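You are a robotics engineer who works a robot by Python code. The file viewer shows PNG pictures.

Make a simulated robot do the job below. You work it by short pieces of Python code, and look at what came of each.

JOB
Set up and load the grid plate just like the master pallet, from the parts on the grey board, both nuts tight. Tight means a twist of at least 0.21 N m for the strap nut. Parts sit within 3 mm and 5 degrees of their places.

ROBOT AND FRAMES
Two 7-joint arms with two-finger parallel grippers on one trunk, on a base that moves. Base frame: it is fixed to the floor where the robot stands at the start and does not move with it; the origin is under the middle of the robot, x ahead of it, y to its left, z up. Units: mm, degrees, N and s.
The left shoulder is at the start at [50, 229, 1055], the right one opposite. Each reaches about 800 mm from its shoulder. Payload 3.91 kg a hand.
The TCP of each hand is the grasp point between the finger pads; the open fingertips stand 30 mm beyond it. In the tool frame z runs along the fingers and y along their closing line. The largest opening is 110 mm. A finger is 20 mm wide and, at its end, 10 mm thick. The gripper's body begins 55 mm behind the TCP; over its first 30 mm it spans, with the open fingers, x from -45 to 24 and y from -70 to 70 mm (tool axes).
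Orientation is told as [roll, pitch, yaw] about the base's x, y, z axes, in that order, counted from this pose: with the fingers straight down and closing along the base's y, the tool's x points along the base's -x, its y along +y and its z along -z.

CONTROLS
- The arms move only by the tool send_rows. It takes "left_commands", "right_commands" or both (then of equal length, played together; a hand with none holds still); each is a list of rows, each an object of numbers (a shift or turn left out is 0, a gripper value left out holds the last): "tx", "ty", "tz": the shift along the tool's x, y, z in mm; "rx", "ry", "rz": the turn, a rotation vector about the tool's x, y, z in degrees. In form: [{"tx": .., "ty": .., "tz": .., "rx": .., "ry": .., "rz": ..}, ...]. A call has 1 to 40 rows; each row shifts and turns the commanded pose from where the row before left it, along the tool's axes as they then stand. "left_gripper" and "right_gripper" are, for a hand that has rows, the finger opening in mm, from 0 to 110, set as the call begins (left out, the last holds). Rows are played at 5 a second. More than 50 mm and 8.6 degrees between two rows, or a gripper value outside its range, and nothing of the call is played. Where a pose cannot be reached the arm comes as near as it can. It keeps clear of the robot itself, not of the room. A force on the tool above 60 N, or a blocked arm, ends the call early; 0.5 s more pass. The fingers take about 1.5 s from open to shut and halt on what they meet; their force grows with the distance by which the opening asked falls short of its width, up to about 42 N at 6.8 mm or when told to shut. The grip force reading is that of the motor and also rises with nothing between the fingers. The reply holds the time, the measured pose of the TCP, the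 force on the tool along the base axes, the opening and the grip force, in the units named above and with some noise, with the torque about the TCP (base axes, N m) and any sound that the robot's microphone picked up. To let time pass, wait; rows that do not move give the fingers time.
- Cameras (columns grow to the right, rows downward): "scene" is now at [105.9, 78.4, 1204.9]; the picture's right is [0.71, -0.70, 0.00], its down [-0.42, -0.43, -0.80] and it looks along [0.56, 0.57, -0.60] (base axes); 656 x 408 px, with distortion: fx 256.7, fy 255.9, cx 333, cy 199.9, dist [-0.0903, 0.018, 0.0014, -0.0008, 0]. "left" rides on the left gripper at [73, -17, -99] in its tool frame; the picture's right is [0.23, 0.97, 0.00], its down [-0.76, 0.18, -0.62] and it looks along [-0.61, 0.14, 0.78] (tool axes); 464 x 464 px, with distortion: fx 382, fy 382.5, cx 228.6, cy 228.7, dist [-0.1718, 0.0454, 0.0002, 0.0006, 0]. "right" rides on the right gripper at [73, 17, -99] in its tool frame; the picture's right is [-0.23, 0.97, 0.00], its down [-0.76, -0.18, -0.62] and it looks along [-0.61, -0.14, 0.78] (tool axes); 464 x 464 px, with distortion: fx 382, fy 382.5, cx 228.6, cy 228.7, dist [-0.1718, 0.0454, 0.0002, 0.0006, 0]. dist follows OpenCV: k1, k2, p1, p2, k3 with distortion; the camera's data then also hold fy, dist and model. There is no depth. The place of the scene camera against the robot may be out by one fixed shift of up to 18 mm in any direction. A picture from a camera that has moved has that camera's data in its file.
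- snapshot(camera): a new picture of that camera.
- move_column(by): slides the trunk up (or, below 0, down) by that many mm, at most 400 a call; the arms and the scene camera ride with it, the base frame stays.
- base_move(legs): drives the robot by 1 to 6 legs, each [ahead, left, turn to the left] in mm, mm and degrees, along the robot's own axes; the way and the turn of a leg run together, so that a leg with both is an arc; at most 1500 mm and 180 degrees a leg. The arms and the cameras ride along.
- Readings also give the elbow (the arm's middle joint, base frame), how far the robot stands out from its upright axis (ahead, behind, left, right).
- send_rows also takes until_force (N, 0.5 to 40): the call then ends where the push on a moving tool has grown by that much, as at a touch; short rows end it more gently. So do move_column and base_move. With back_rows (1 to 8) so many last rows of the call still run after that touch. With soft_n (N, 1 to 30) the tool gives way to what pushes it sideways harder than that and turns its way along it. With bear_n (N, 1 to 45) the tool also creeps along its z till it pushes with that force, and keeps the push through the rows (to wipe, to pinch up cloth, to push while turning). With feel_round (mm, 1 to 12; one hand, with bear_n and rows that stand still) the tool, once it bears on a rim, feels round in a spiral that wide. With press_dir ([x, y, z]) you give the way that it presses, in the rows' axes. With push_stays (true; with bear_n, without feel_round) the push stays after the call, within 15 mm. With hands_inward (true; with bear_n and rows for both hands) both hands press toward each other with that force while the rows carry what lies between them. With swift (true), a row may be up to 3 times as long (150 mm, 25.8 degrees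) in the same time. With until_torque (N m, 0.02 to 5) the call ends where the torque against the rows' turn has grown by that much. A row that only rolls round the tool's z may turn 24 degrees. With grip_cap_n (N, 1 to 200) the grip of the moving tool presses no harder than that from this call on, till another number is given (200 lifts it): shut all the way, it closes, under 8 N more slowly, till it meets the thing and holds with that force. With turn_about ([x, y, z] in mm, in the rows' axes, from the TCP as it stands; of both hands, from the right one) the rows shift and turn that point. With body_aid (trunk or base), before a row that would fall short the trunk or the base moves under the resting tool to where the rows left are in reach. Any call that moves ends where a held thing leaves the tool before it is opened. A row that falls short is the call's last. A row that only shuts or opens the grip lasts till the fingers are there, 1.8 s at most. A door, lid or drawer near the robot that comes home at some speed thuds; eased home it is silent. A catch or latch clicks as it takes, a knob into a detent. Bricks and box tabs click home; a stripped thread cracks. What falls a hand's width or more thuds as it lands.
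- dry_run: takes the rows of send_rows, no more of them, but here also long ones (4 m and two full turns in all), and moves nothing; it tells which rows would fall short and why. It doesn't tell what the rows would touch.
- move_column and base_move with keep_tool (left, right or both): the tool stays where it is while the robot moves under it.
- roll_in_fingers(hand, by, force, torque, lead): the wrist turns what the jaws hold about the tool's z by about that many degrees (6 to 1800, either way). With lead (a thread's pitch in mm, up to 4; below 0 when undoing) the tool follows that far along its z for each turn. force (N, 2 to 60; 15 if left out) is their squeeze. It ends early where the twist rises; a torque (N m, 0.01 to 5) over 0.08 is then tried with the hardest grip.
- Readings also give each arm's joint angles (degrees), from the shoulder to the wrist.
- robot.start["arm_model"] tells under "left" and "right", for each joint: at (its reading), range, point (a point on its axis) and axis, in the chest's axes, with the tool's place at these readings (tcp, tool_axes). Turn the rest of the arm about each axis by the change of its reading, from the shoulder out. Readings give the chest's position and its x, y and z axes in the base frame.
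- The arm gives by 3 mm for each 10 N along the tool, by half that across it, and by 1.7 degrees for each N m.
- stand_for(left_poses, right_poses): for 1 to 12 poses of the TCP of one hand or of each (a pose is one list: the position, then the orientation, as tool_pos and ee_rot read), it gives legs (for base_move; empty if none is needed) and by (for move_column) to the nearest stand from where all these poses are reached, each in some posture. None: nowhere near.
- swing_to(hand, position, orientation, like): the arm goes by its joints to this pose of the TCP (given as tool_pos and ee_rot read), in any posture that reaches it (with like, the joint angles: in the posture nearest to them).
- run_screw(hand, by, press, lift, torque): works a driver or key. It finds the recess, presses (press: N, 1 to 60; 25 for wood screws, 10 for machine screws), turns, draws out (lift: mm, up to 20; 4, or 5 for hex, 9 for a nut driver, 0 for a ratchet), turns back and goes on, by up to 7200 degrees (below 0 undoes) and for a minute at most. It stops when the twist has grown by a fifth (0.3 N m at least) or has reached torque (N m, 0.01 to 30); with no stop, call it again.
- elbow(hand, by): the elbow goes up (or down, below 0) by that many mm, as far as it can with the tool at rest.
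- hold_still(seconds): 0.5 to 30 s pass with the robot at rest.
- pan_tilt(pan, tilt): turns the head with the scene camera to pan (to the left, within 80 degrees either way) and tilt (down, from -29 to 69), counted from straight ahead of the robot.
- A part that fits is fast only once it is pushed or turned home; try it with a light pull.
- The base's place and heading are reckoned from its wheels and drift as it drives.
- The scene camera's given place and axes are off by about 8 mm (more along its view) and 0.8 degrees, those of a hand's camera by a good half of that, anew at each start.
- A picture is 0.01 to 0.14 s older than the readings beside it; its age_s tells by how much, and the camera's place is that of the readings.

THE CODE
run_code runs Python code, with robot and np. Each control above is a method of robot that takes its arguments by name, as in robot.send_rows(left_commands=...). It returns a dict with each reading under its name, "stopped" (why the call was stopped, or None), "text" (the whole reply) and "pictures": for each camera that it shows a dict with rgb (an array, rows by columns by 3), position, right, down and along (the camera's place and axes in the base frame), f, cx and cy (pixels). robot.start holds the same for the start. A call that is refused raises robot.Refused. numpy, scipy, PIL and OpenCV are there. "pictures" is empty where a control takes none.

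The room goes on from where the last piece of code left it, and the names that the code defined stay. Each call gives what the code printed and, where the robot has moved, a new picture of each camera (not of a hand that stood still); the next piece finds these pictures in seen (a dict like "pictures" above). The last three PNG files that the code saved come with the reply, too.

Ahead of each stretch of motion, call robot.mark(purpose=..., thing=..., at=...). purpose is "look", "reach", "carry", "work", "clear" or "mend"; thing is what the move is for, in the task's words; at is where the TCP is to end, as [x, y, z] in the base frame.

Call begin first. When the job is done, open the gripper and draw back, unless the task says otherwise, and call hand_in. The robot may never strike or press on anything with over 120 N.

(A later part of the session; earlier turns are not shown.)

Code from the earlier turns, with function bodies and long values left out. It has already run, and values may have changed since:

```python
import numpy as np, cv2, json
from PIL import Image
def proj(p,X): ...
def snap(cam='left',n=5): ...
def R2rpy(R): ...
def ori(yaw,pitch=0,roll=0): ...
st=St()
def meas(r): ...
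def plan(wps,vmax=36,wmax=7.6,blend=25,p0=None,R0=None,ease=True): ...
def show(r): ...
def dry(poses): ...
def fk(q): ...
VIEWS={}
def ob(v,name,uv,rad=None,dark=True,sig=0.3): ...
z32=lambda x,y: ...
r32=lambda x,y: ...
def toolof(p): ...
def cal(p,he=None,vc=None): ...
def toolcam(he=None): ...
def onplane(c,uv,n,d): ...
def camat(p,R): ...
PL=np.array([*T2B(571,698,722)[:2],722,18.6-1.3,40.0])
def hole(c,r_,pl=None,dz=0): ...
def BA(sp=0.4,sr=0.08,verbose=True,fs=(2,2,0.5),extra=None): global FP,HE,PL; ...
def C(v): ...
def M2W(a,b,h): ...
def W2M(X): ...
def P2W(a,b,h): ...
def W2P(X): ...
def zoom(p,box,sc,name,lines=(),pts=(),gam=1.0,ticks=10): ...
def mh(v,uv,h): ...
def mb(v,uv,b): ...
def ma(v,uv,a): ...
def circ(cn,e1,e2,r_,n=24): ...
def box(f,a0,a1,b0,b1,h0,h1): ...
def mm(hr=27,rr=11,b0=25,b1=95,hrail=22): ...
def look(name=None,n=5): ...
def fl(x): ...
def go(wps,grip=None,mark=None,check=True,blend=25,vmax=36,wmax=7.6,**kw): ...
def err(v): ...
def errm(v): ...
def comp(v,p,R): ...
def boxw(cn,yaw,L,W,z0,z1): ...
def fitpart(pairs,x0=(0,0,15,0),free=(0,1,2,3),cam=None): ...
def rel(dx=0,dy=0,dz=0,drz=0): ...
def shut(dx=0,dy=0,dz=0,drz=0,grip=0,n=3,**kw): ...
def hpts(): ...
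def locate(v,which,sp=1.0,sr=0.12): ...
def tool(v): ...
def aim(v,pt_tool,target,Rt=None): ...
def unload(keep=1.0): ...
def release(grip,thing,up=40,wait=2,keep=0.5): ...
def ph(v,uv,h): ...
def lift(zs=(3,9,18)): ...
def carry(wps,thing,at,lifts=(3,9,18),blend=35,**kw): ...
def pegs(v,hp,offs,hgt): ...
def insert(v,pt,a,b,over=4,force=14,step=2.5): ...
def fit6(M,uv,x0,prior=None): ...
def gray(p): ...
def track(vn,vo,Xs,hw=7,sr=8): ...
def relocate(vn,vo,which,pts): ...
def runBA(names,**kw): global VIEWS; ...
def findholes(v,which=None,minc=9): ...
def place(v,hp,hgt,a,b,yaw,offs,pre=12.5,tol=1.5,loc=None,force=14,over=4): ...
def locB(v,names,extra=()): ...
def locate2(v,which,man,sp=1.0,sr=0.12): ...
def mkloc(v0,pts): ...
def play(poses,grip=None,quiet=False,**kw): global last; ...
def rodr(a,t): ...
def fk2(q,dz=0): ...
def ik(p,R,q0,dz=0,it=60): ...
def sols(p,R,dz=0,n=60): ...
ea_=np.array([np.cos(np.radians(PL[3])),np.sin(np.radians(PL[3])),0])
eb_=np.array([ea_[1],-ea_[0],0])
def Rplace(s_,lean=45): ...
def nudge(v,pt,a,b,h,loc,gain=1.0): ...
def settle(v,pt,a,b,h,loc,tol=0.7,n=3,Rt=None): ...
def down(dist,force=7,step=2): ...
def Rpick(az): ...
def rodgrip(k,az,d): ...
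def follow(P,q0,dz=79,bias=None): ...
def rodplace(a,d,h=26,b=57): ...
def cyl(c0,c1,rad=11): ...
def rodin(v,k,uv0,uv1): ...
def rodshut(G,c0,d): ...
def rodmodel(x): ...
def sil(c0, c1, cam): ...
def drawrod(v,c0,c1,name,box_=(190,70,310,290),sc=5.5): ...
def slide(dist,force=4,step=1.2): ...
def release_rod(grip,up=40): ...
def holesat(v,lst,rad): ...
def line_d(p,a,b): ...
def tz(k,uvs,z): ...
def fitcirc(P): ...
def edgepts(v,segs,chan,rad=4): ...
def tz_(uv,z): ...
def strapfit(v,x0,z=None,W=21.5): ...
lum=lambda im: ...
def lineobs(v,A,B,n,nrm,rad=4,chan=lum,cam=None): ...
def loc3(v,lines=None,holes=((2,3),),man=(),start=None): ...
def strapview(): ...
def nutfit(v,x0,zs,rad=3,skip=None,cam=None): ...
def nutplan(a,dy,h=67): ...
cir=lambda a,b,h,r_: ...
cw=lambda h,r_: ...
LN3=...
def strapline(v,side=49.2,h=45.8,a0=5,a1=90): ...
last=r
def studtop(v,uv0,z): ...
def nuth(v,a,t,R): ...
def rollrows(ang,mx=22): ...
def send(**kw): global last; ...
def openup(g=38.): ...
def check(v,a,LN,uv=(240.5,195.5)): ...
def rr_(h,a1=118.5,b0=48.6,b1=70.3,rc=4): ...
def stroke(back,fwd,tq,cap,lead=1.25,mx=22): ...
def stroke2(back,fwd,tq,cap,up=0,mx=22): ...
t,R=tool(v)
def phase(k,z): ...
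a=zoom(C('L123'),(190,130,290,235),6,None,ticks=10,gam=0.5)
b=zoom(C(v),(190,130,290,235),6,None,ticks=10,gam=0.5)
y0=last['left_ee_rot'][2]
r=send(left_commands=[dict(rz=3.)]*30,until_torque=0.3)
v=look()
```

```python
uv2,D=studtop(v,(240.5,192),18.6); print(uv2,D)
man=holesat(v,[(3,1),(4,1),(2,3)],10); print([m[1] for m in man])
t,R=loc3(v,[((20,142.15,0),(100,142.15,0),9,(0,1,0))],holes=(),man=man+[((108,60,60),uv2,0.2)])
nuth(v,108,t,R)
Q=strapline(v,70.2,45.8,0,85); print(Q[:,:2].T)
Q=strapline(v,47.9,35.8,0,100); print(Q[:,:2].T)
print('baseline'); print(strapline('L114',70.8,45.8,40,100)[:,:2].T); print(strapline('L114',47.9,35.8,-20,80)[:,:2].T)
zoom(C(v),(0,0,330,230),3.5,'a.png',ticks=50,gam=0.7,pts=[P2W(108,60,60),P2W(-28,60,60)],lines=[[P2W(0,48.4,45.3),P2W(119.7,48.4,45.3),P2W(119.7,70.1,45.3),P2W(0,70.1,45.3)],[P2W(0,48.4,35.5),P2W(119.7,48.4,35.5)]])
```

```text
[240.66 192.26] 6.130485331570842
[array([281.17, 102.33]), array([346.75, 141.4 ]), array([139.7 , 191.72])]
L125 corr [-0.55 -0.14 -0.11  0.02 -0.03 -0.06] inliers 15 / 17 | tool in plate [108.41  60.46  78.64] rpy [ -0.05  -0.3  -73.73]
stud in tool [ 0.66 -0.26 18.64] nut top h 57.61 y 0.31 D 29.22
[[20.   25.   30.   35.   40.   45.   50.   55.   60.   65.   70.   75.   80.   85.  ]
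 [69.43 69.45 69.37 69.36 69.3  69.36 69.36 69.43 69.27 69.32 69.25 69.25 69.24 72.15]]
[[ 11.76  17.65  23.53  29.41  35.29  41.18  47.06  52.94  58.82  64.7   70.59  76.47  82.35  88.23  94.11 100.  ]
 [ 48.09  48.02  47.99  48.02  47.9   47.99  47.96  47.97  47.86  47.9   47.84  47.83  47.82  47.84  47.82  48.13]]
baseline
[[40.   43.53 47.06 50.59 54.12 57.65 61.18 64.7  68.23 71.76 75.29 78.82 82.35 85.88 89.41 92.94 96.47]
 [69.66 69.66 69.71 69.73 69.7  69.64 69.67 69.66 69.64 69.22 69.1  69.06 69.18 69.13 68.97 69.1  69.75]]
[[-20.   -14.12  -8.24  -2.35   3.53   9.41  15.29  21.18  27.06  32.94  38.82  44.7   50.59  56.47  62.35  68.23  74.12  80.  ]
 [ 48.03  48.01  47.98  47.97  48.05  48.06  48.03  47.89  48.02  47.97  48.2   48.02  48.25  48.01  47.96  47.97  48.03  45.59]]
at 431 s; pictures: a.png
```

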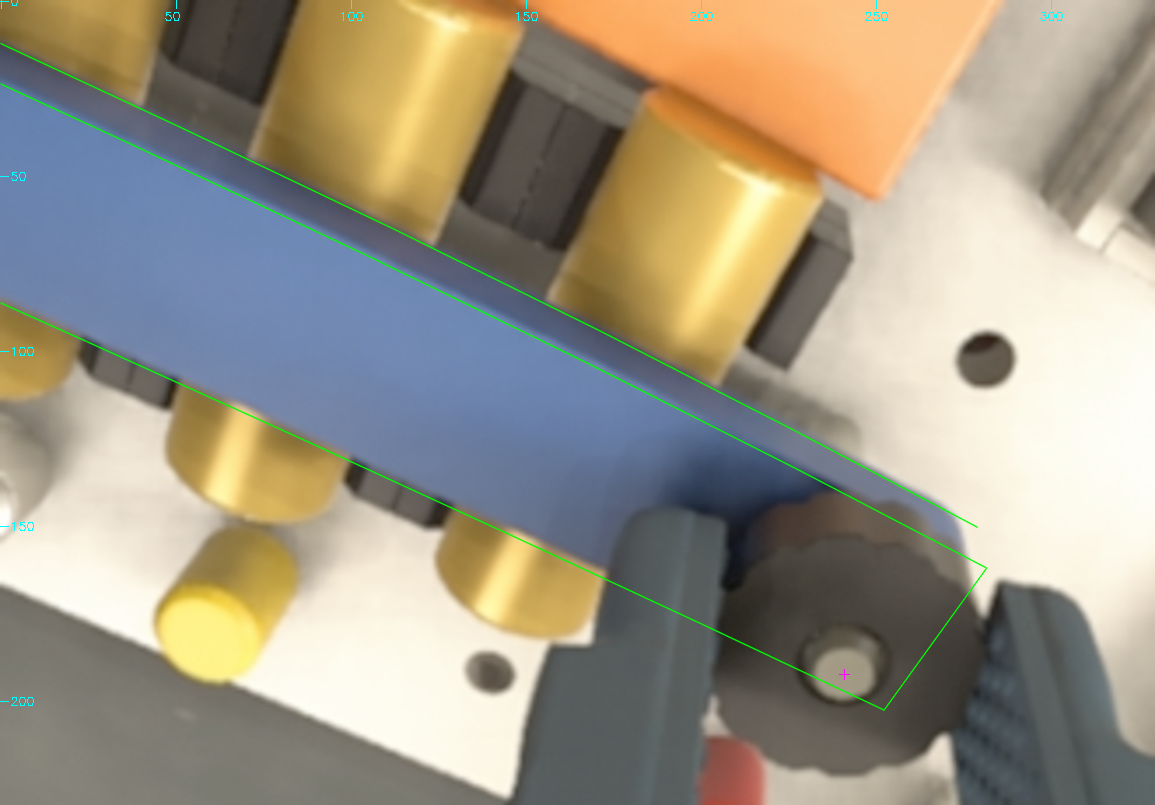

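```python
def tqread(n=6):
    T=[]
    for i in range(n):
        r=robot.snapshot(camera='scene')
        if 'left_wrist_torque' in r: T.append(r['left_wrist_torque'][2])
    return T
y0=last['left_ee_rot'][2]
r=send(left_commands=[dict(rz=3.)]*15,until_torque=0.22)
print('turned',y0-r['left_ee_rot'][2]); print(r['text']); print(tqread())
```

```text
t 432.3 pos [440.2, 819.1, 802.5] rot [-0.3, -0.2, -60.4] F [-0.3, -0.4, 1.3] T [0.01, 0.04, -0.1] open 28.4 gf 40.7 q [62.0, 121.7, -110.6, 96.2, 104.4, -45.1, -65.9] elb [230.0, 776.4, 1200.0] stop stopped in row 3 (left hand): the torque grew by the amount asked; the commanded pose is now the measured one
   >> ["left joints allow a turn about the tool's z of: [100.0, -270.0]", 'stopped in row 3 (left hand): the torque grew by the amount asked; the commanded pose is now the measured one']
turned 3.8999999999999986
clock: 432.3
left_tool_pos: [440.2, 819.1, 802.5]
left_ee_rot: [-0.3, -0.2, -60.4]
left_force: [-0.3, -0.4, 1.3]
left_wrist_torque: [0.01, 0.04, -0.1]
left_opening: 28.4
left_finger_force: 40.7
left_joint angles: [62.0, 121.7, -110.6, 96.2, 104.4, -45.1, -65.9]
left_elbow: [230.0, 776.4, 1200.0]
right_tool_pos: [491.3, 91.0, 1065.5]
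right_ee_rot: [-0.1, 0.0, -28.7]
right_force: [0.2, 0.6, -0.2]
right_wrist_torque: [0.02, 0.0, 0.0]
right_opening: 109.9
right_finger_force: 0.1
right_joint angles: [93.6, 4.5, -72.8, 73.4, -91.6, 107.7, -110.8]
right_elbow: [262.7, -77.8, 1163.2]
left joints allow a turn about the tool's z of: [100.0, -270.0]
trunk travel left (down, up): [-359.0, 144.0]
robot x, y, heading: [60.7, 296.3, -29.1]
stands out: [525.0, 295.0, 699.0, 301.0]
chest position: [58.3, 301.0, 1140.4]
chest axes: [[0.8764, -0.4816, 0.0], [0.4816, 0.8764, 0.0], [0.0, 0.0, 1.0]]
head pan, tilt: [45.6, 37.0]
stopped in row 3 (left hand): the torque grew by the amount asked; the commanded pose is now the measured one
[]
at 432 s; pictures: scene, left
```

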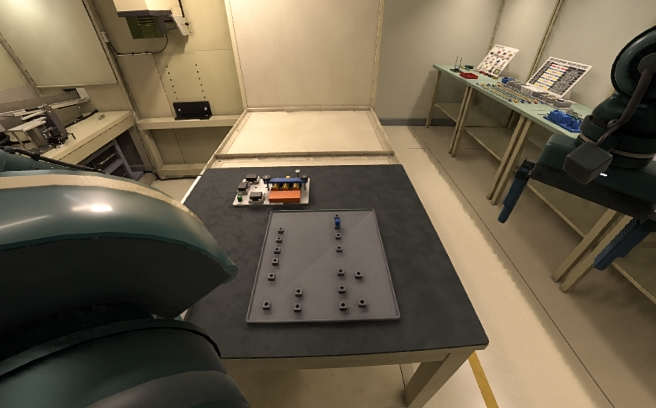

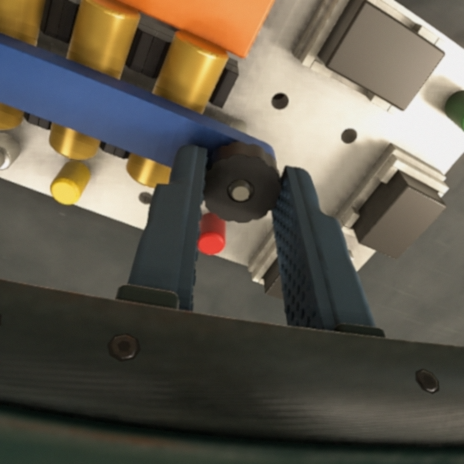

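```python
r=robot.hold_still(seconds=0.5); last=r; show(r); T0=r['left_wrist_torque'][2]
y0=r['left_ee_rot'][2]
r=send(left_commands=[dict(rz=2.5)]*30,until_torque=float(np.clip(0.33-T0,0.3,0.4)))
print('T0',T0,'turned',y0-r['left_ee_rot'][2]); print([l for l in r['text'].split('\n') if not l.startswith(('left','right','chest','trunk','robot','stands','head'))])
st.p,st.R=meas(r)
v=look(); print(phase(v,20.5))
```

```text
t 432.8 pos [440.2, 819.1, 802.5] rot [-0.2, -0.2, -60.1] F [-2.3, 0.6, 1.1] T [-0.03, -0.03, -0.08] open 28.4 gf 41.3 q [62.0, 121.7, -110.6, 96.2, 104.4, -45.1, -65.7] elb [230.0, 776.4, 1200.0] stop None
t 433.7 pos [440.2, 819.1, 802.4] rot [-0.1, -0.2, -61.9] F [-0.3, 0.4, -0.3] T [0.03, 0.0, -0.15] open 28.5 gf 41.8 q [62.0, 121.7, -110.6, 96.3, 104.3, -45.1, -67.4] elb [230.0, 776.4, 1200.0] stop stopped in row 3 (left hand): the torque grew by the amount asked; the commanded pose is now the measured one
   >> ["left joints allow a turn about the tool's z of: [100.0, -270.0]", 'stopped in row 3 (left hand): the torque grew by the amount asked; the commanded pose is now the measured one']
T0 -0.08 turned 1.7999999999999972
['clock: 433.7', 'stopped in row 3 (left hand): the torque grew by the amount asked; the commanded pose is now the measured one']
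L126 tool [439.7 819.7 804.8] [678.2 636.6 804.8] minus cmd [-0.5  0.6  2.4] [-0.03 -0.02  0.16]
(np.float64(9.7), np.float64(0.1))
at 434 s; pictures: scene
```

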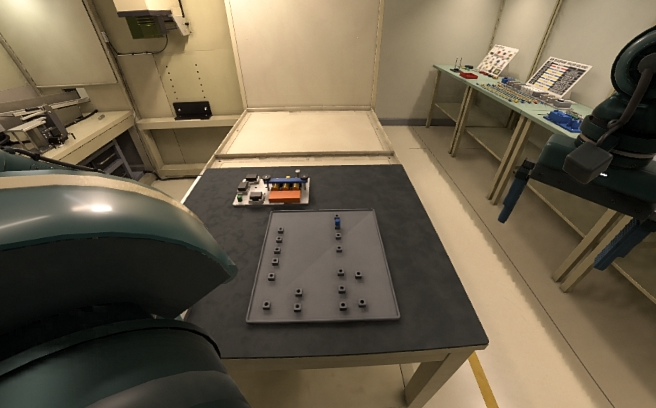

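```python
def fix(k,hs,lines,uv0=(240.5,192),a=108):
    uv2,D=studtop(k,uv0,18.6)
    man=holesat(k,hs,10)
    t,R=loc3(k,lines,holes=(),man=man+[((a,60,60),uv2,0.15)])
    return t,R,nuth(k,a,t,R)
def topview(k,a,h,S=14,half=19):
    yy,xx=np.mgrid[-half:half:1/S,-half:half:1/S]
    W=P2W(a,60,h)+(-yy.ravel())[:,None]*ea_+xx.ravel()[:,None]*eb_
    uv=proj(C(k),W).astype(np.float32)
    im=cv2.remap(VIEWS[k]['rgb'],uv[:,0].reshape(xx.shape),uv[:,1].reshape(xx.shape),cv2.INTER_CUBIC)
    im=(255*(im/255.)**0.55).astype(np.uint8); c0=half*S
    for an in range(0,360,30): cv2.line(im,(int(c0+16*S*np.sin(np.radians(an))),int(c0-16*S*np.cos(np.radians(an)))),(int(c0+17.5*S*np.sin(np.radians(an))),int(c0-17.5*S*np.cos(np.radians(an)))),(0,255,0),1)
    cv2.circle(im,(c0,c0),int(15*S),(255,0,255),1); cv2.putText(im,k,(5,20),0,.7,(255,0,0),2)
    return im
E1=[((20,142.15,0),(100,142.15,0),9,(0,1,0))]
ims=[]
for k,hs,ln in (('L124',[(3,2),(2,3)],[((85,142.15,0),(140,142.15,0),9,(0,1,0))]),('L125',[(3,1),(4,1),(2,3)],E1),('L126',[(3,1),(4,1)],E1)):
    t,R,h=fix(k,hs,ln); ims.append(topview(k,108,57.9))
Image.fromarray(np.hstack(ims)).save('a.png')
```

```text
L124 corr [ 1.25 -0.36  1.1  -0.01 -0.02 -0.  ] inliers 14 / 14 | tool in plate [108.29  59.7   79.27] rpy [-0.02 -0.23 15.84]
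stud in tool [ 0.44 -0.2  19.27] nut top h 58.33 y -0.01 D 29.07
L125 corr [-0.55 -0.13 -0.11  0.01 -0.04 -0.05] inliers 15 / 17 | tool in plate [108.41  60.46  78.64] rpy [ -0.04  -0.31 -73.73]
stud in tool [ 0.66 -0.25 18.63] nut top h 57.6 y 0.31 D 29.22
L126 corr [-0.56 -0.34 -1.12 -0.02 -0.04 -0.  ] inliers 13 / 15 | tool in plate [108.35  60.09  78.55] rpy [ -0.07  -0.27 -79.07]
stud in tool [ 0.24 -0.3  18.55] nut top h 57.65 y 0.27 D 29.31
at 434 s; pictures: a.png
```

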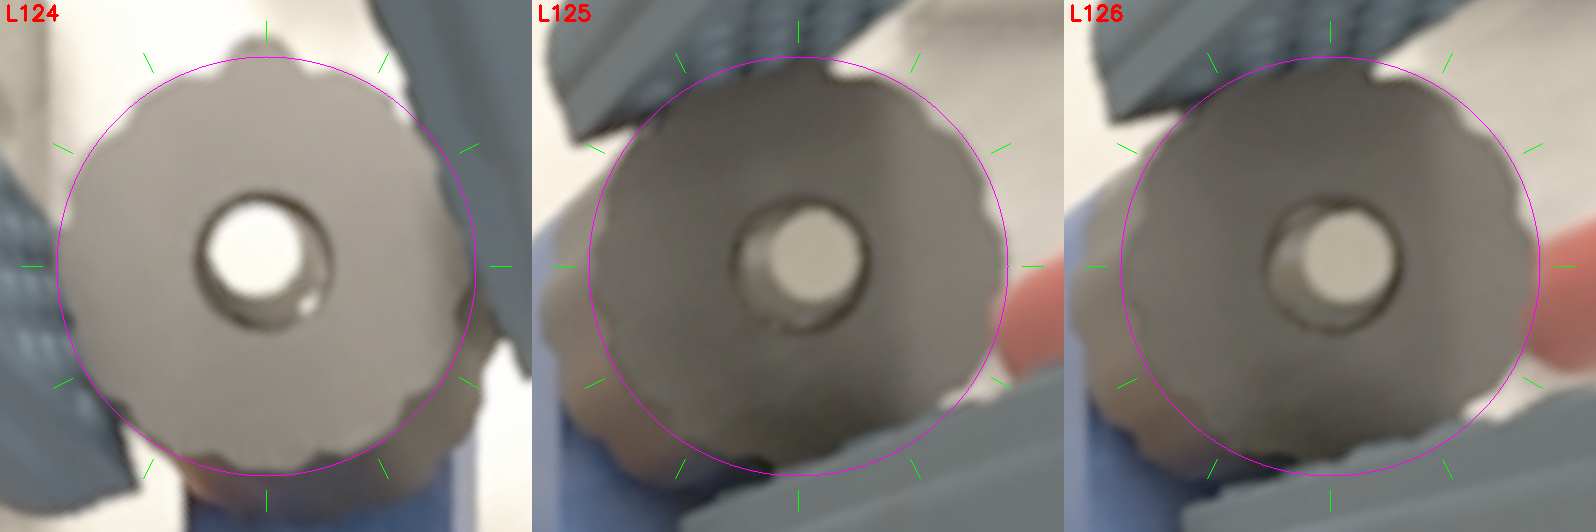

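```python
ims=[topview(k,-28,58.5) for k in('L115','L116')]
Image.fromarray(np.hstack(ims)).save('a.png')
print(phase('L115',19.1),phase('L114',18.5))
```

```text
(np.float64(-3.1), np.float64(0.11)) (np.float64(-3.0), np.float64(0.12))
at 434 s; pictures: a.png
```

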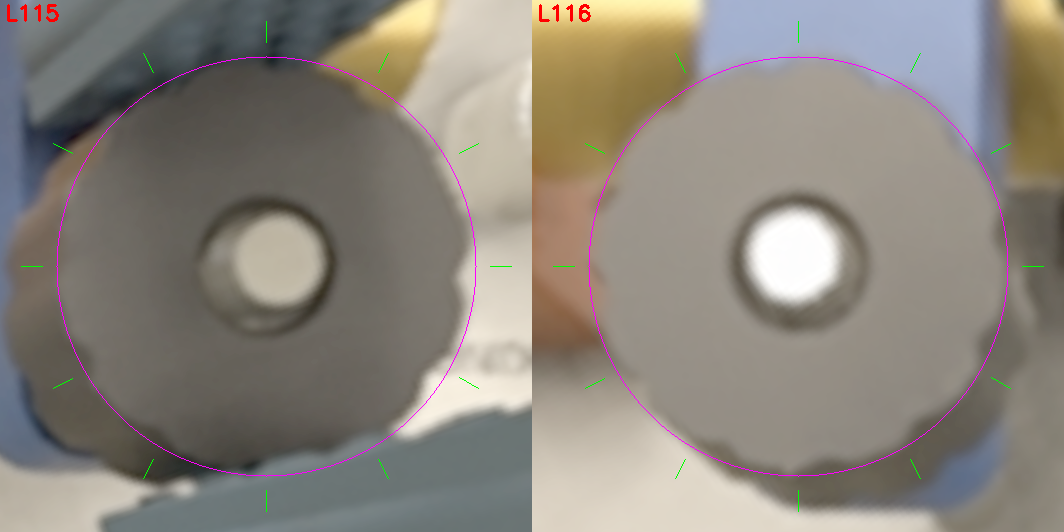

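```python
p0=st.p.copy(); R0=st.R.copy()
tg=P2W(-28,60,81)+np.array([0.7,-0.3,-0.8]); Rn=ori(PL[3]+67.5,0,0)
robot.mark(purpose='reach',thing='strap nut',at=fl(P2W(-28,60,79)))
play([(p0,R0)],grip=46,quiet=True)
W=[(p0+[0,0,30],ori(PL[3]-65,0,0)),(np.r_[(p0[:2]+tg[:2])/2,p0[2]+36],ori(PL[3]-5,0,0)),(np.r_[tg[:2],p0[2]+30],ori(PL[3]+55,0,0)),(tg,Rn)]
P=plan(W,blend=12,wmax=8); print(len(P)); print(np.array([np.r_[W2P(p),R2rpy(R_)[2]-PL[3]] for p,R_ in P]).round(0))
assert dry(P).startswith('every')
play(P,grip=46)
v=look()
t,R=loc3(v,[((-42.15,85,0),(-42.15,130,0),8,(1,0,0)),((-42.15,-14,0),(-42.15,30,0),8,(1,0,0)),((-33,142.15,0),(-10,142.15,0),5,(0,1,0))],holes=())
print('stud in tool',R.T@(P2W(-28,60,60)-t))
zoom(C(v),(0,0,464,330),2.4,'a.png',ticks=50,gam=0.7,pts=[P2W(108,60,60),P2W(-28,60,60)],lines=[[P2W(100,142.15,0),P2W(-42.15,142.15,0),P2W(-42.15,-22.15,0),P2W(100,-22.15,0)]])
```

```text
20
[[109.  61.  85. -75.]
 [109.  61. 101. -68.]
 [104.  61. 108. -60.]
 [ 95.  61. 109. -52.]
 [ 86.  61. 109. -45.]
 [ 77.  61. 110. -37.]
 [ 68.  61. 111. -29.]
 [ 60.  61. 112. -21.]
 [ 51.  61. 112. -14.]
 [ 42.  61. 113.  -6.]
 [ 33.  61. 113.   2.]
 [ 24.  61. 112.   9.]
 [ 16.  61. 111.  17.]
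 [  7.  61. 110.  25.]
 [ -2.  61. 110.  33.]
 [-11.  61. 109.  41.]
 [-20.  60. 108.  48.]
 [-27.  60. 105.  56.]
 [-27.  60.  88.  64.]
 [-27.  60.  80.  68.]]
t 438.8 pos [308.9, 777.4, 807.5] rot [0.2, 0.1, 85.3] F [0.4, -0.8, 0.7] T [-0.03, -0.03, 0.01] open 46.0 gf 0.1 q [32.4, 129.1, -115.8, 118.4, 111.4, -12.3, 76.0] elb [241.5, 748.3, 1286.6] stop None
   >> ["left joints allow a turn about the tool's z of: [250.0, -140.0]"]
   cmd-meas [ 0.8  1.1 -2.2] [ 0.08 -0.21 -0.47]
L127 tool [306.6 777.3 807.9] [538.5 638.9 807.9] minus cmd [-3.1 -1.2  2.6] [-0.04  0.22  0.58]
L127 corr [ 0.39  0.12 -0.12  0.   -0.01 -0.03] inliers 10 / 13 | tool in plate [-30.32  60.73  82.67] rpy [ 0.21  0.06 68.04]
stud in tool [-1.57 -1.96 22.66]
at 439 s; pictures: scene, left, a.png
```

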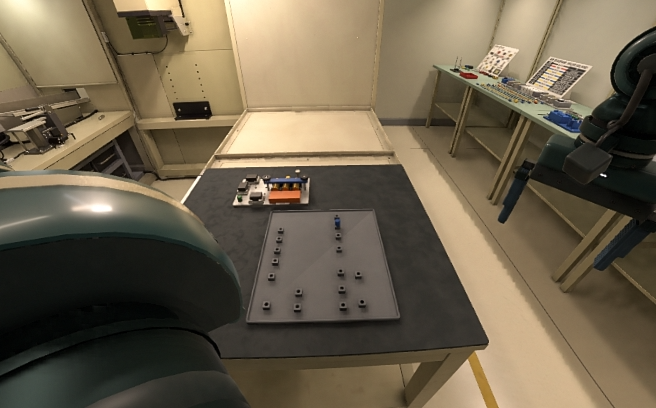

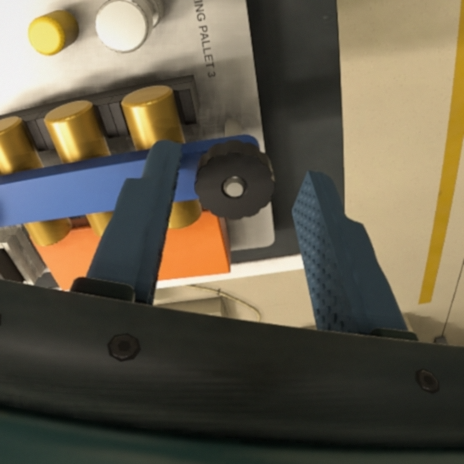

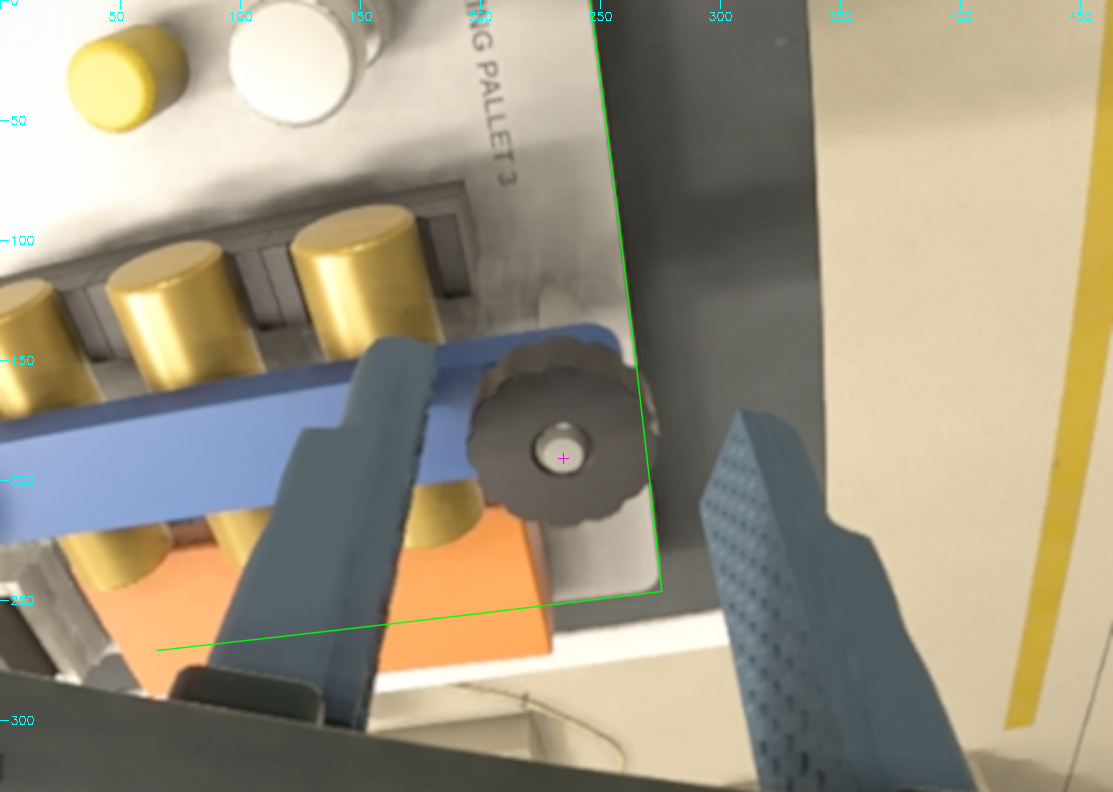

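```python
uv2,D=studtop(v,(233.7,189),22.7); s=tz_(uv2,22.7); print(uv2,D,s); print(phase(v,24.2))
q=rel(s[0]*0.85,s[1]*0.85,4.0,0); p0=st.p.copy()
play([((p0+q[0])/2,q[1]),q],grip=38,quiet=True)
robot.mark(purpose='work',thing='strap nut',at=fl(P2W(-28,60,78.7)))
r=send(left_commands=[{}],left_gripper=0.,grip_cap_n=200)
v=look(); uv2,D=studtop(v,(240.5,193),18.7); print(tz_(uv2,18.7),D,phase(v,20.2))
r=robot.hold_still(seconds=0.5) if False else r
zoom(C(v),(190,130,290,235),6,'a.png',ticks=10,gam=0.5)
```

```text
[233.69 189.33] 6.305495745454314 [-1.21 -2.34 22.7 ]
(np.float64(-10.9), np.float64(0.04))
t 440.2 pos [310.3, 779.5, 803.9] rot [0.3, 0.0, 85.4] F [-2.0, 0.3, -0.5] T [0.03, 0.04, 0.01] open 28.0 gf 41.6 q [32.4, 128.1, -115.7, 117.6, 111.6, -12.4, 76.3] elb [244.7, 750.2, 1286.0] stop None
   >> ["left joints allow a turn about the tool's z of: [250.0, -140.0]"]
L128 tool [309.6 779.  805.3] [541.9 639.6 805.3] minus cmd [-2.2 -0.3  4. ] [-0.01  0.37  0.63]
[ 0.71 -0.2  18.7 ] 6.101929938242507 (np.float64(-14.8), np.float64(0.14))
at 440 s; pictures: scene, left, a.png
```

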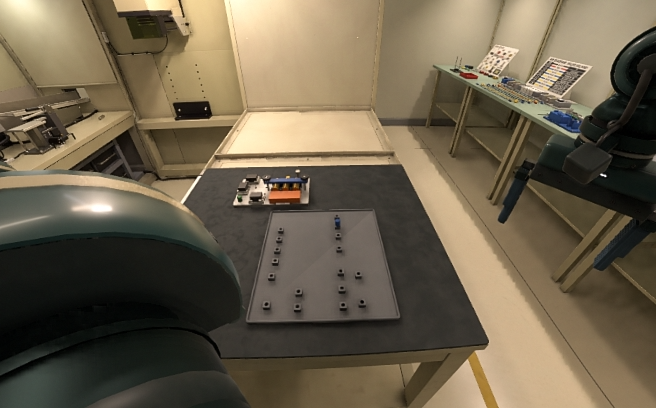

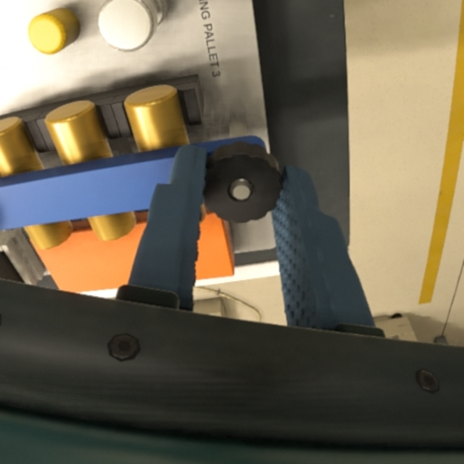

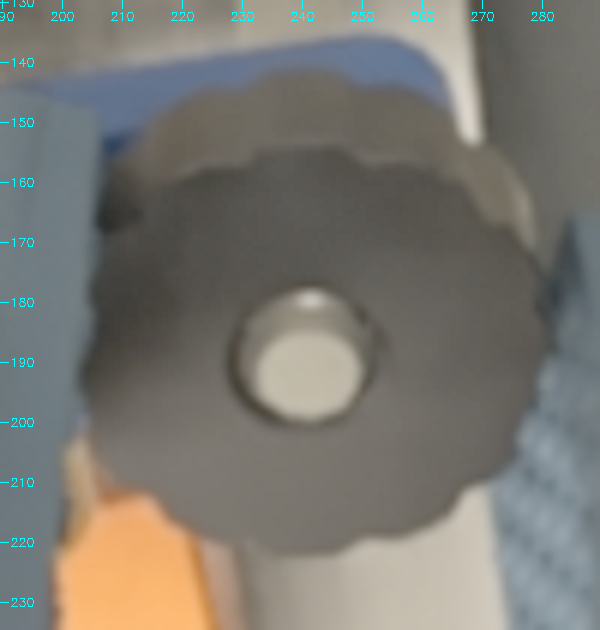

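```python
y0=last['left_ee_rot'][2]
r=send(left_commands=[dict(rz=3.)]*25,until_torque=0.33)
print('turned',y0-r['left_ee_rot'][2]); print([l for l in r['text'].split('\n') if not l.startswith(('left','right','chest','trunk','robot','stands','head'))])
st.p,st.R=meas(r)
v=look(); print(phase(v,20.4))
zoom(C(v),(190,130,290,235),6,'a.png',ticks=10,gam=0.5)
```

```text
t 445.5 pos [312.0, 777.9, 803.1] rot [0.1, 0.4, 10.8] F [-2.1, 1.7, 3.2] T [-0.07, -0.02, 0.17] open 28.0 gf 41.9 q [45.8, 132.6, -119.6, 117.6, 97.3, -22.2, 10.7] elb [196.9, 758.1, 1269.1] stop None
   >> ["left joints allow a turn about the tool's z of: [180.0, -210.0]"]
turned 74.60000000000001
['clock: 445.5']
L129 tool [310.1 780.2 803.9] [542.7 640.6 803.9] minus cmd [-1.9  2.3  0.8] [ 0.1  -0.16  0.12]
(np.float64(-14.6), np.float64(0.15))
at 445 s; pictures: scene, left, a.png
```

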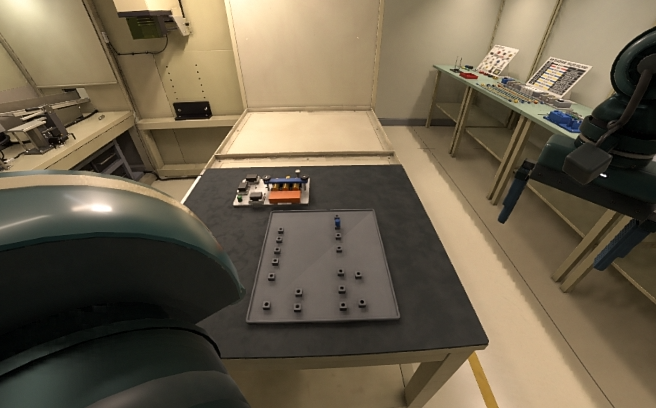

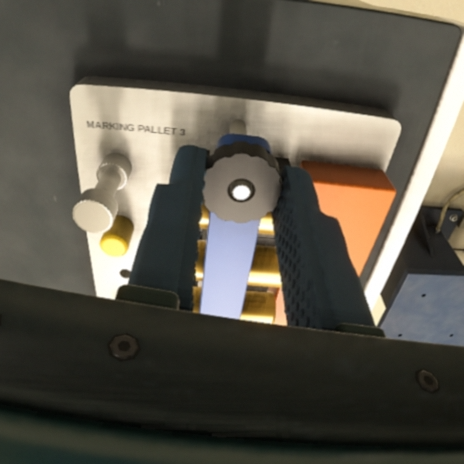

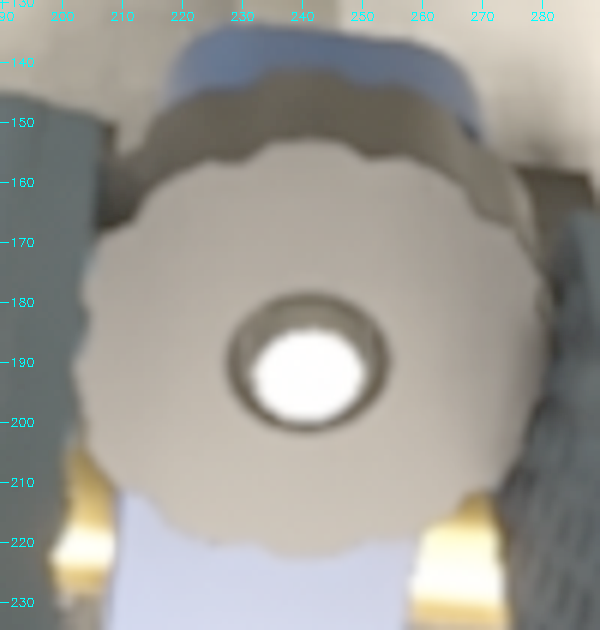

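```python
y0=last['left_ee_rot'][2]
r=send(left_commands=[dict(rz=2.)]*37,until_torque=0.2)
print('turned',y0-r['left_ee_rot'][2]); print([l for l in r['text'].split('\n') if not l.startswith(('left','right','chest','trunk','robot','stands','head'))])
st.p,st.R=meas(r)
v=look(); print(phase(v,20.4))
zoom(C(v),(190,130,290,235),6,'a.png',ticks=10,gam=0.5)
```

```text
t 454.4 pos [311.4, 778.2, 802.6] rot [-0.4, 0.2, -63.4] F [-4.3, -1.6, -0.3] T [-0.09, 0.13, 0.25] open 28.0 gf 41.6 q [51.9, 134.8, -121.0, 117.6, 93.0, -27.2, -61.9] elb [177.6, 759.9, 1260.5] stop None
   >> ["left joints allow a turn about the tool's z of: [110.0, -290.0]"]
turned 74.2
['clock: 454.4']
L130 tool [309.5 778.2 803.5] [541.6 638.8 803.5] minus cmd [-1.9 -0.   0.9] [ 0.02 -0.14  0.1 ]
(np.float64(-14.6), np.float64(0.15))
at 454 s; pictures: scene, left, a.png
```

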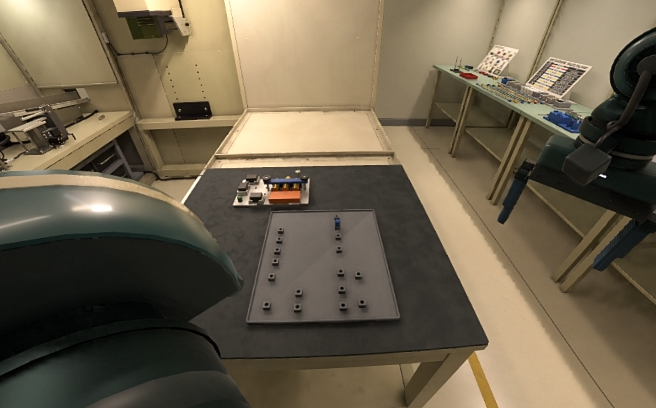

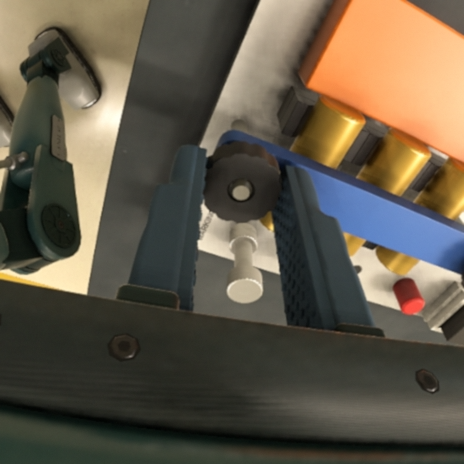

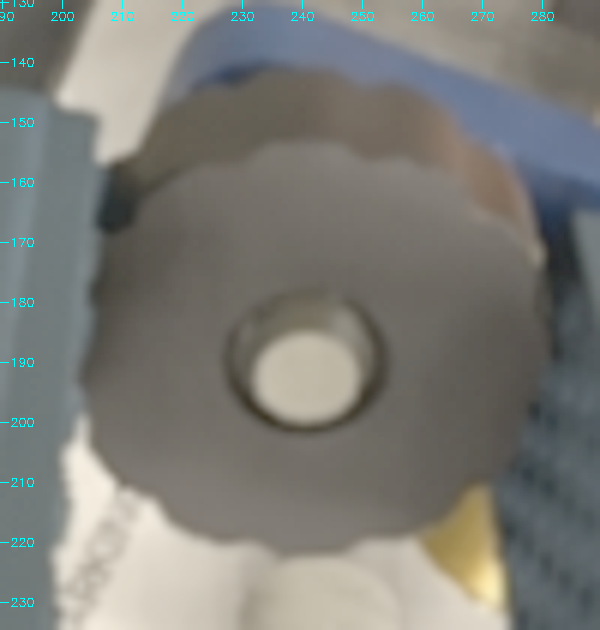

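```python
t,R=check(v,-28,LN3,(240.5,192.5))
print(strapline(v,70.8,45.8,40,100)[:,1]); print(strapline(v,47.9,35.8,-20,80)[:,1])
y0=last['left_ee_rot'][2]
r=send(left_commands=[dict(rz=2.)]*22,until_torque=0.17)
print('turned',y0-r['left_ee_rot'][2]); print([l for l in r['text'].split('\n') if not l.startswith(('left','right','chest','trunk','robot','stands','head'))])
st.p,st.R=meas(r)
v=look(); print(phase(v,20.4))
zoom(C(v),(190,130,290,235),6,'a.png',ticks=10,gam=0.5)
```

```text
stud [240.67 192.59] 6.15
L130 corr [-0.02  0.22  0.21 -0.01 -0.01 -0.01] inliers 16 / 21 | tool in plate [-27.62  60.51  78.62] rpy [ -0.26   0.14 -80.64]
stud in tool [ 0.52 -0.21 18.63] nut top h 58.09 y 0.18 D 29.17
[69.38 69.39 69.43 69.48 69.4  69.36 69.39 69.37 69.37 68.86 68.88 68.83 68.37 68.32 68.24 69.1  69.15]
[47.7  47.74 47.73 47.72 47.77 47.83 47.83 47.61 47.71 47.8  47.83 48.07 47.97 47.78 47.65 47.74 48.07 48.01]
t 457.2 pos [311.3, 777.8, 802.5] rot [-0.3, 0.1, -76.3] F [-0.8, -0.2, -1.1] T [-0.04, 0.04, -0.15] open 28.0 gf 42.4 q [51.8, 134.9, -121.1, 117.8, 92.8, -26.8, -74.6] elb [176.2, 760.2, 1261.4] stop stopped in row 8 (left hand): the torque grew by the amount asked; the commanded pose is now the measured one
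   >> ["left joints allow a turn about the tool's z of: [90.0, -300.0]", 'stopped in row 8 (left hand): the torque grew by the amount asked; the commanded pose is now the measured one']
turned 12.899999999999999
['clock: 457.2', 'stopped in row 8 (left hand): the torque grew by the amount asked; the commanded pose is now the measured one']
L131 tool [310.1 777.5 803.6] [541.9 637.9 803.6] minus cmd [-1.2 -0.3  1.1] [-0.02 -0.11  0.14]
(np.float64(14.1), np.float64(0.16))
at 457 s; pictures: scene, left, a.png
```

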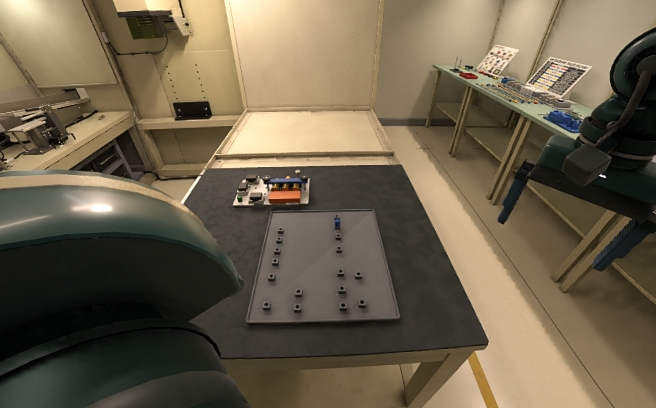

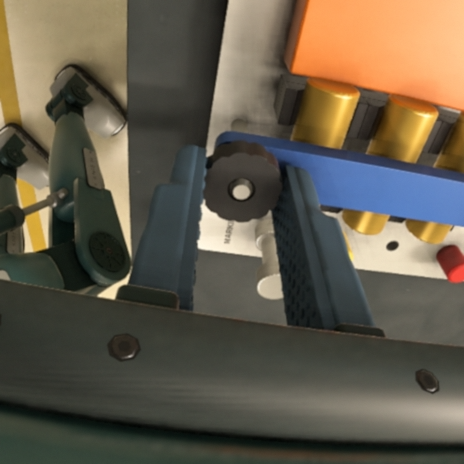

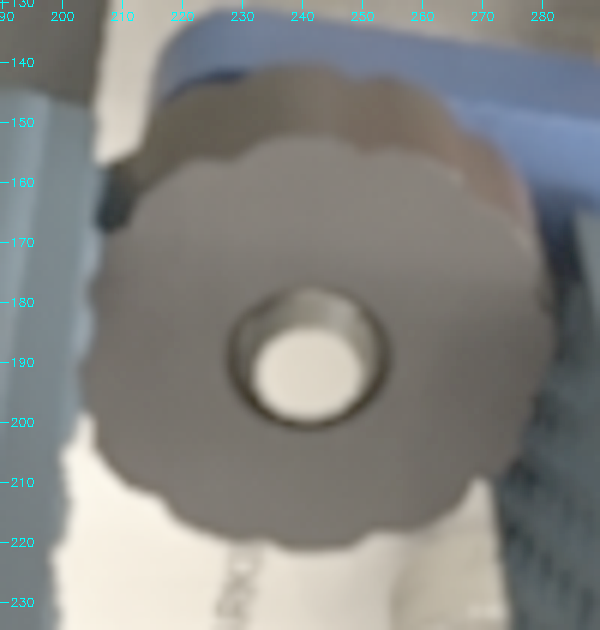

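```python
p0=st.p.copy(); R0=st.R.copy(); tg=P2W(65,5,205); Rn=ori(PL[3]-90,0,0)
P=[(p0,R0)]+plan([(p0+[0,0,55],R0),(tg,Rn)],blend=25)
print(dry(P)); assert dry(P).startswith('every')
robot.mark(purpose='clear',thing='strap nut',at=fl(tg))
play([(p0,R0)],grip=44,quiet=True)
play(P[1:],grip=100)
v=look(n=8)
try: locate(v,[(3,1),(4,1),(3,2),(4,2),(2,3)])
except Exception as ex: print(ex)
zoom(C(v),(40,0,464,260),3,'a.png',ticks=50,gam=0.8)
```

```text
every row is in reach
t 459.8 pos [382.2, 858.4, 931.3] rot [0.1, -0.2, -72.3] F [0.3, -0.1, 0.4] T [0.01, 0.0, 0.0] open 99.8 gf 0.0 q [48.9, 142.2, -96.1, 101.4, 120.7, -55.0, -96.1] elb [158.0, 743.5, 1285.3] stop None
   >> ["left joints allow a turn about the tool's z of: [80.0, -290.0]"]
   cmd-meas [-0.8  0.6 -1.2] [ 0.16  0.16 -0.37]
L132 tool [379.1 858.3 931.6] [633.1 692.5 931.6] minus cmd [-2.3 -0.7  1.5] [-0.24 -0.2   0.45]
L132 4 holes; corr [ 0.34  0.12 -0.12  0.   -0.01 -0.03] maxres px 0.35 | tool in plate [ 62.95   5.01 206.38] rpy [  0.13  -0.29 -89.59]
at 460 s; pictures: scene, left, a.png
```

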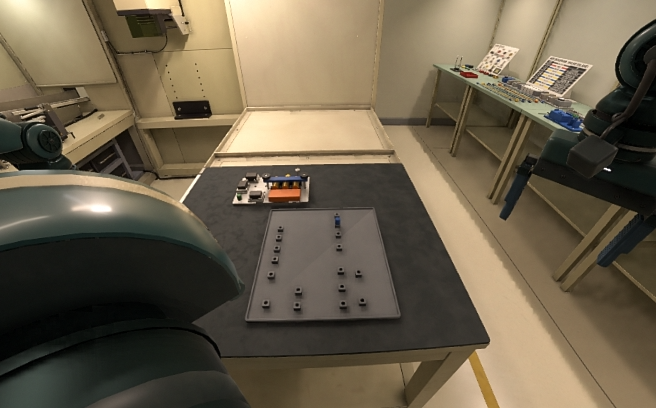

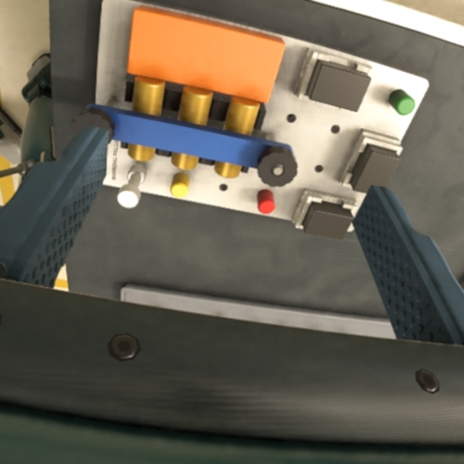

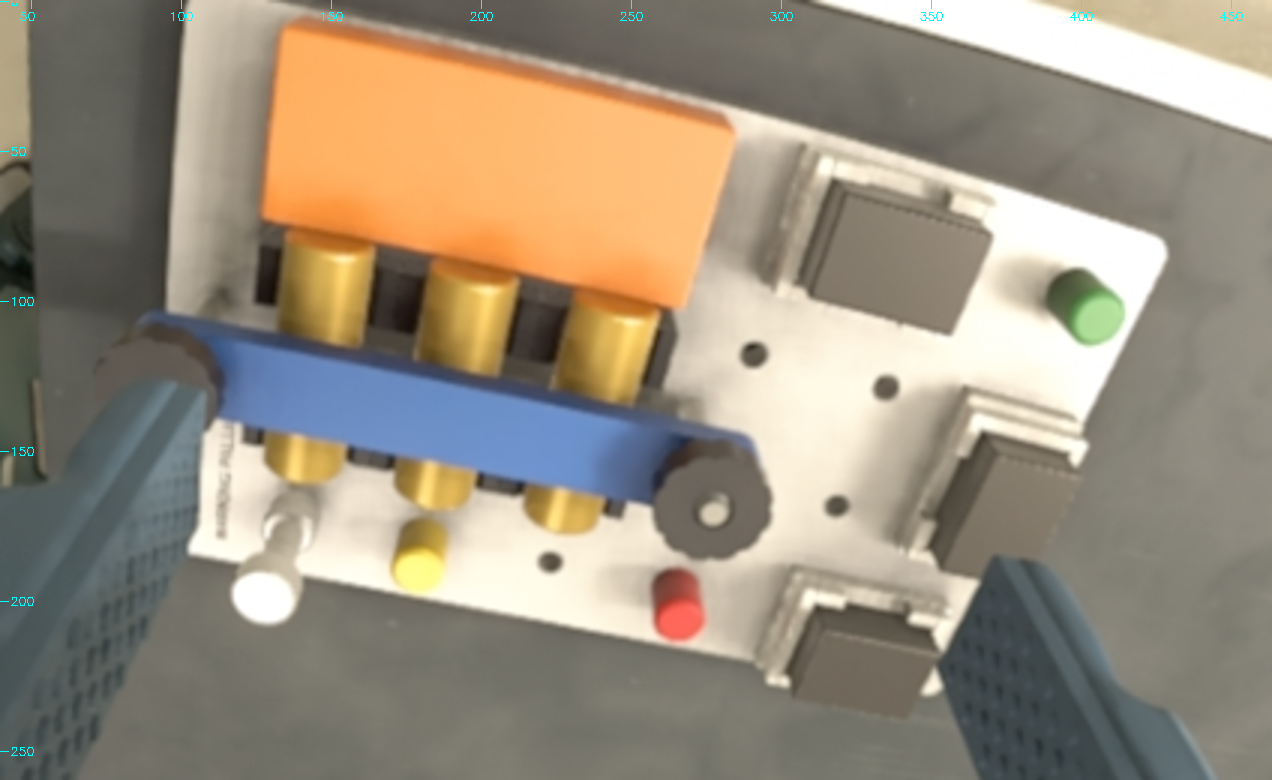

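```python
a=zoom(C('L2'),(60,60,400,300),2,None,ticks=0,gam=0.8); b=zoom(C('L3'),(60,0,400,300),1.6,None,ticks=0,gam=0.8)
Image.fromarray(np.hstack([a,b])).save('a.png')
Image.fromarray(np.hstack([topview('L126',108,57.9),topview(v,108,57.9)])).save('b.png')
s=snap('scene',8); zoom(s,(225,160,410,330),5,'c.png',ticks=0,gam=0.8)
```

```text
at 460 s; pictures: a.png, b.png, c.png
```

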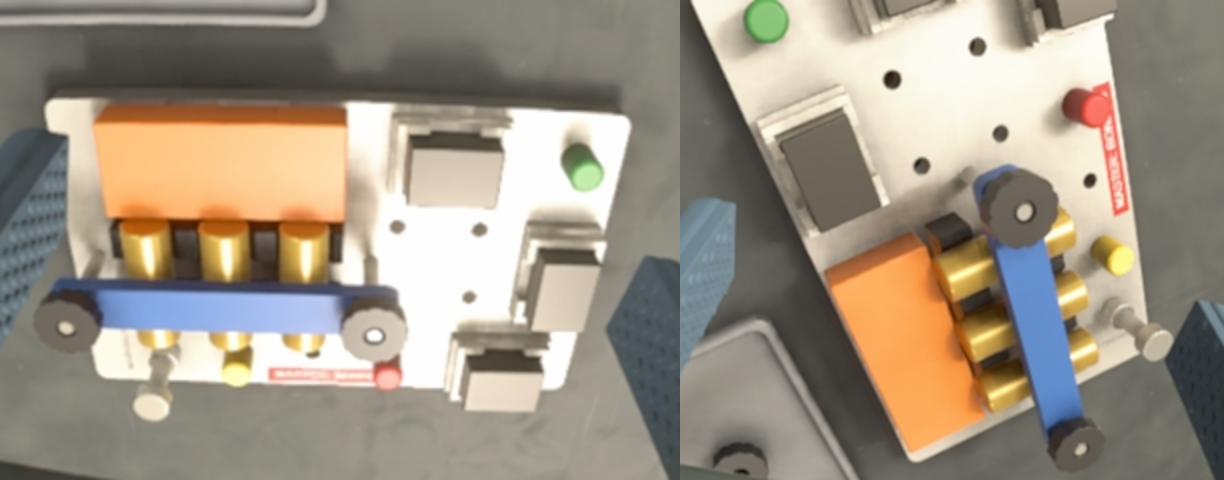

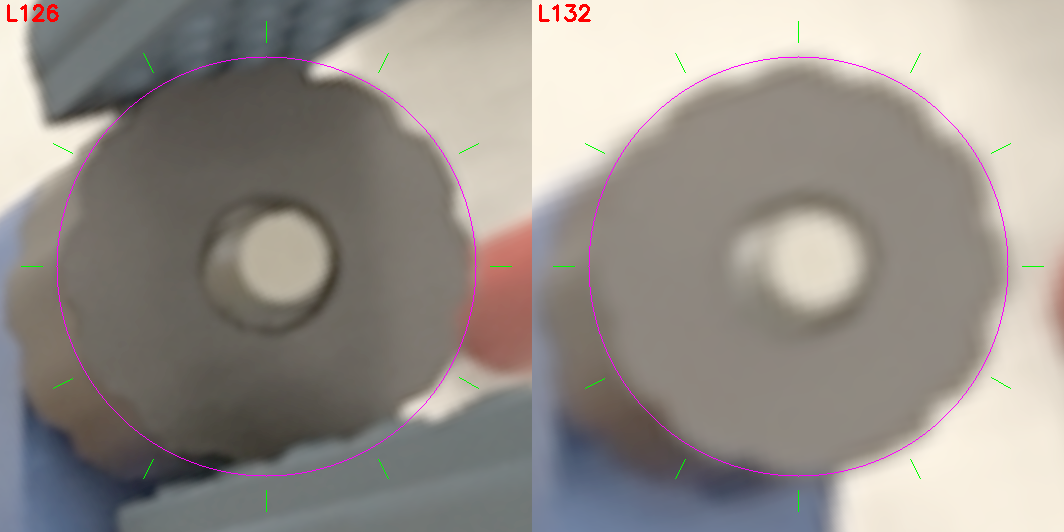

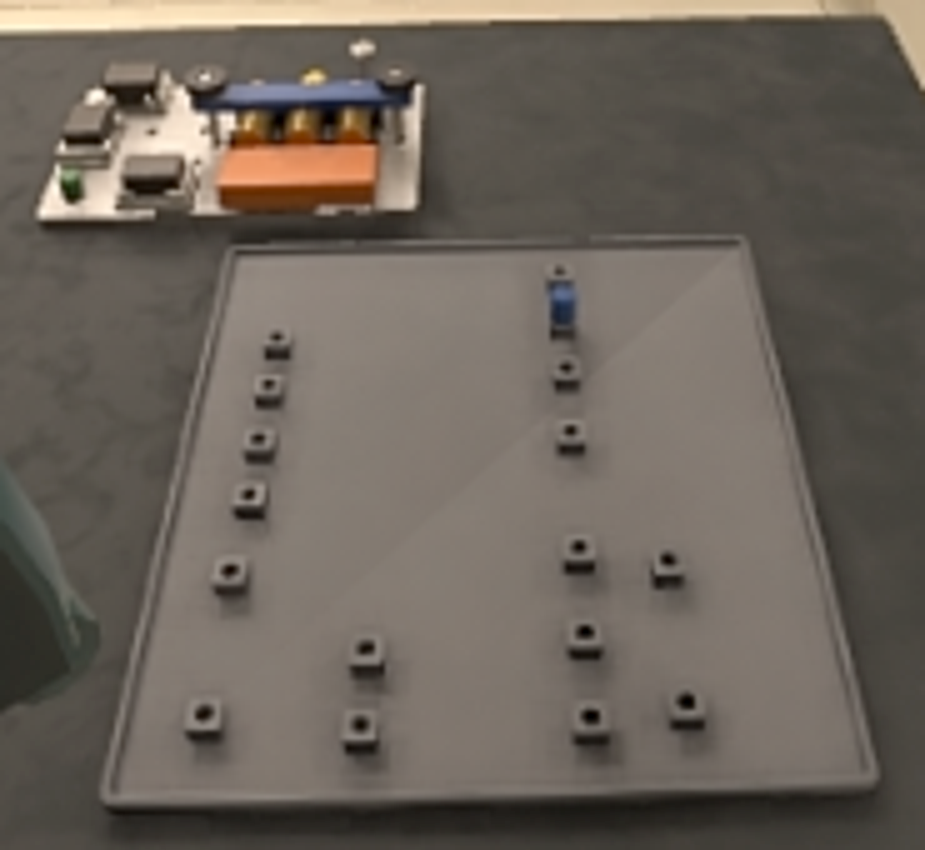

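Request:
hand_in()

```text
Handed in.
```

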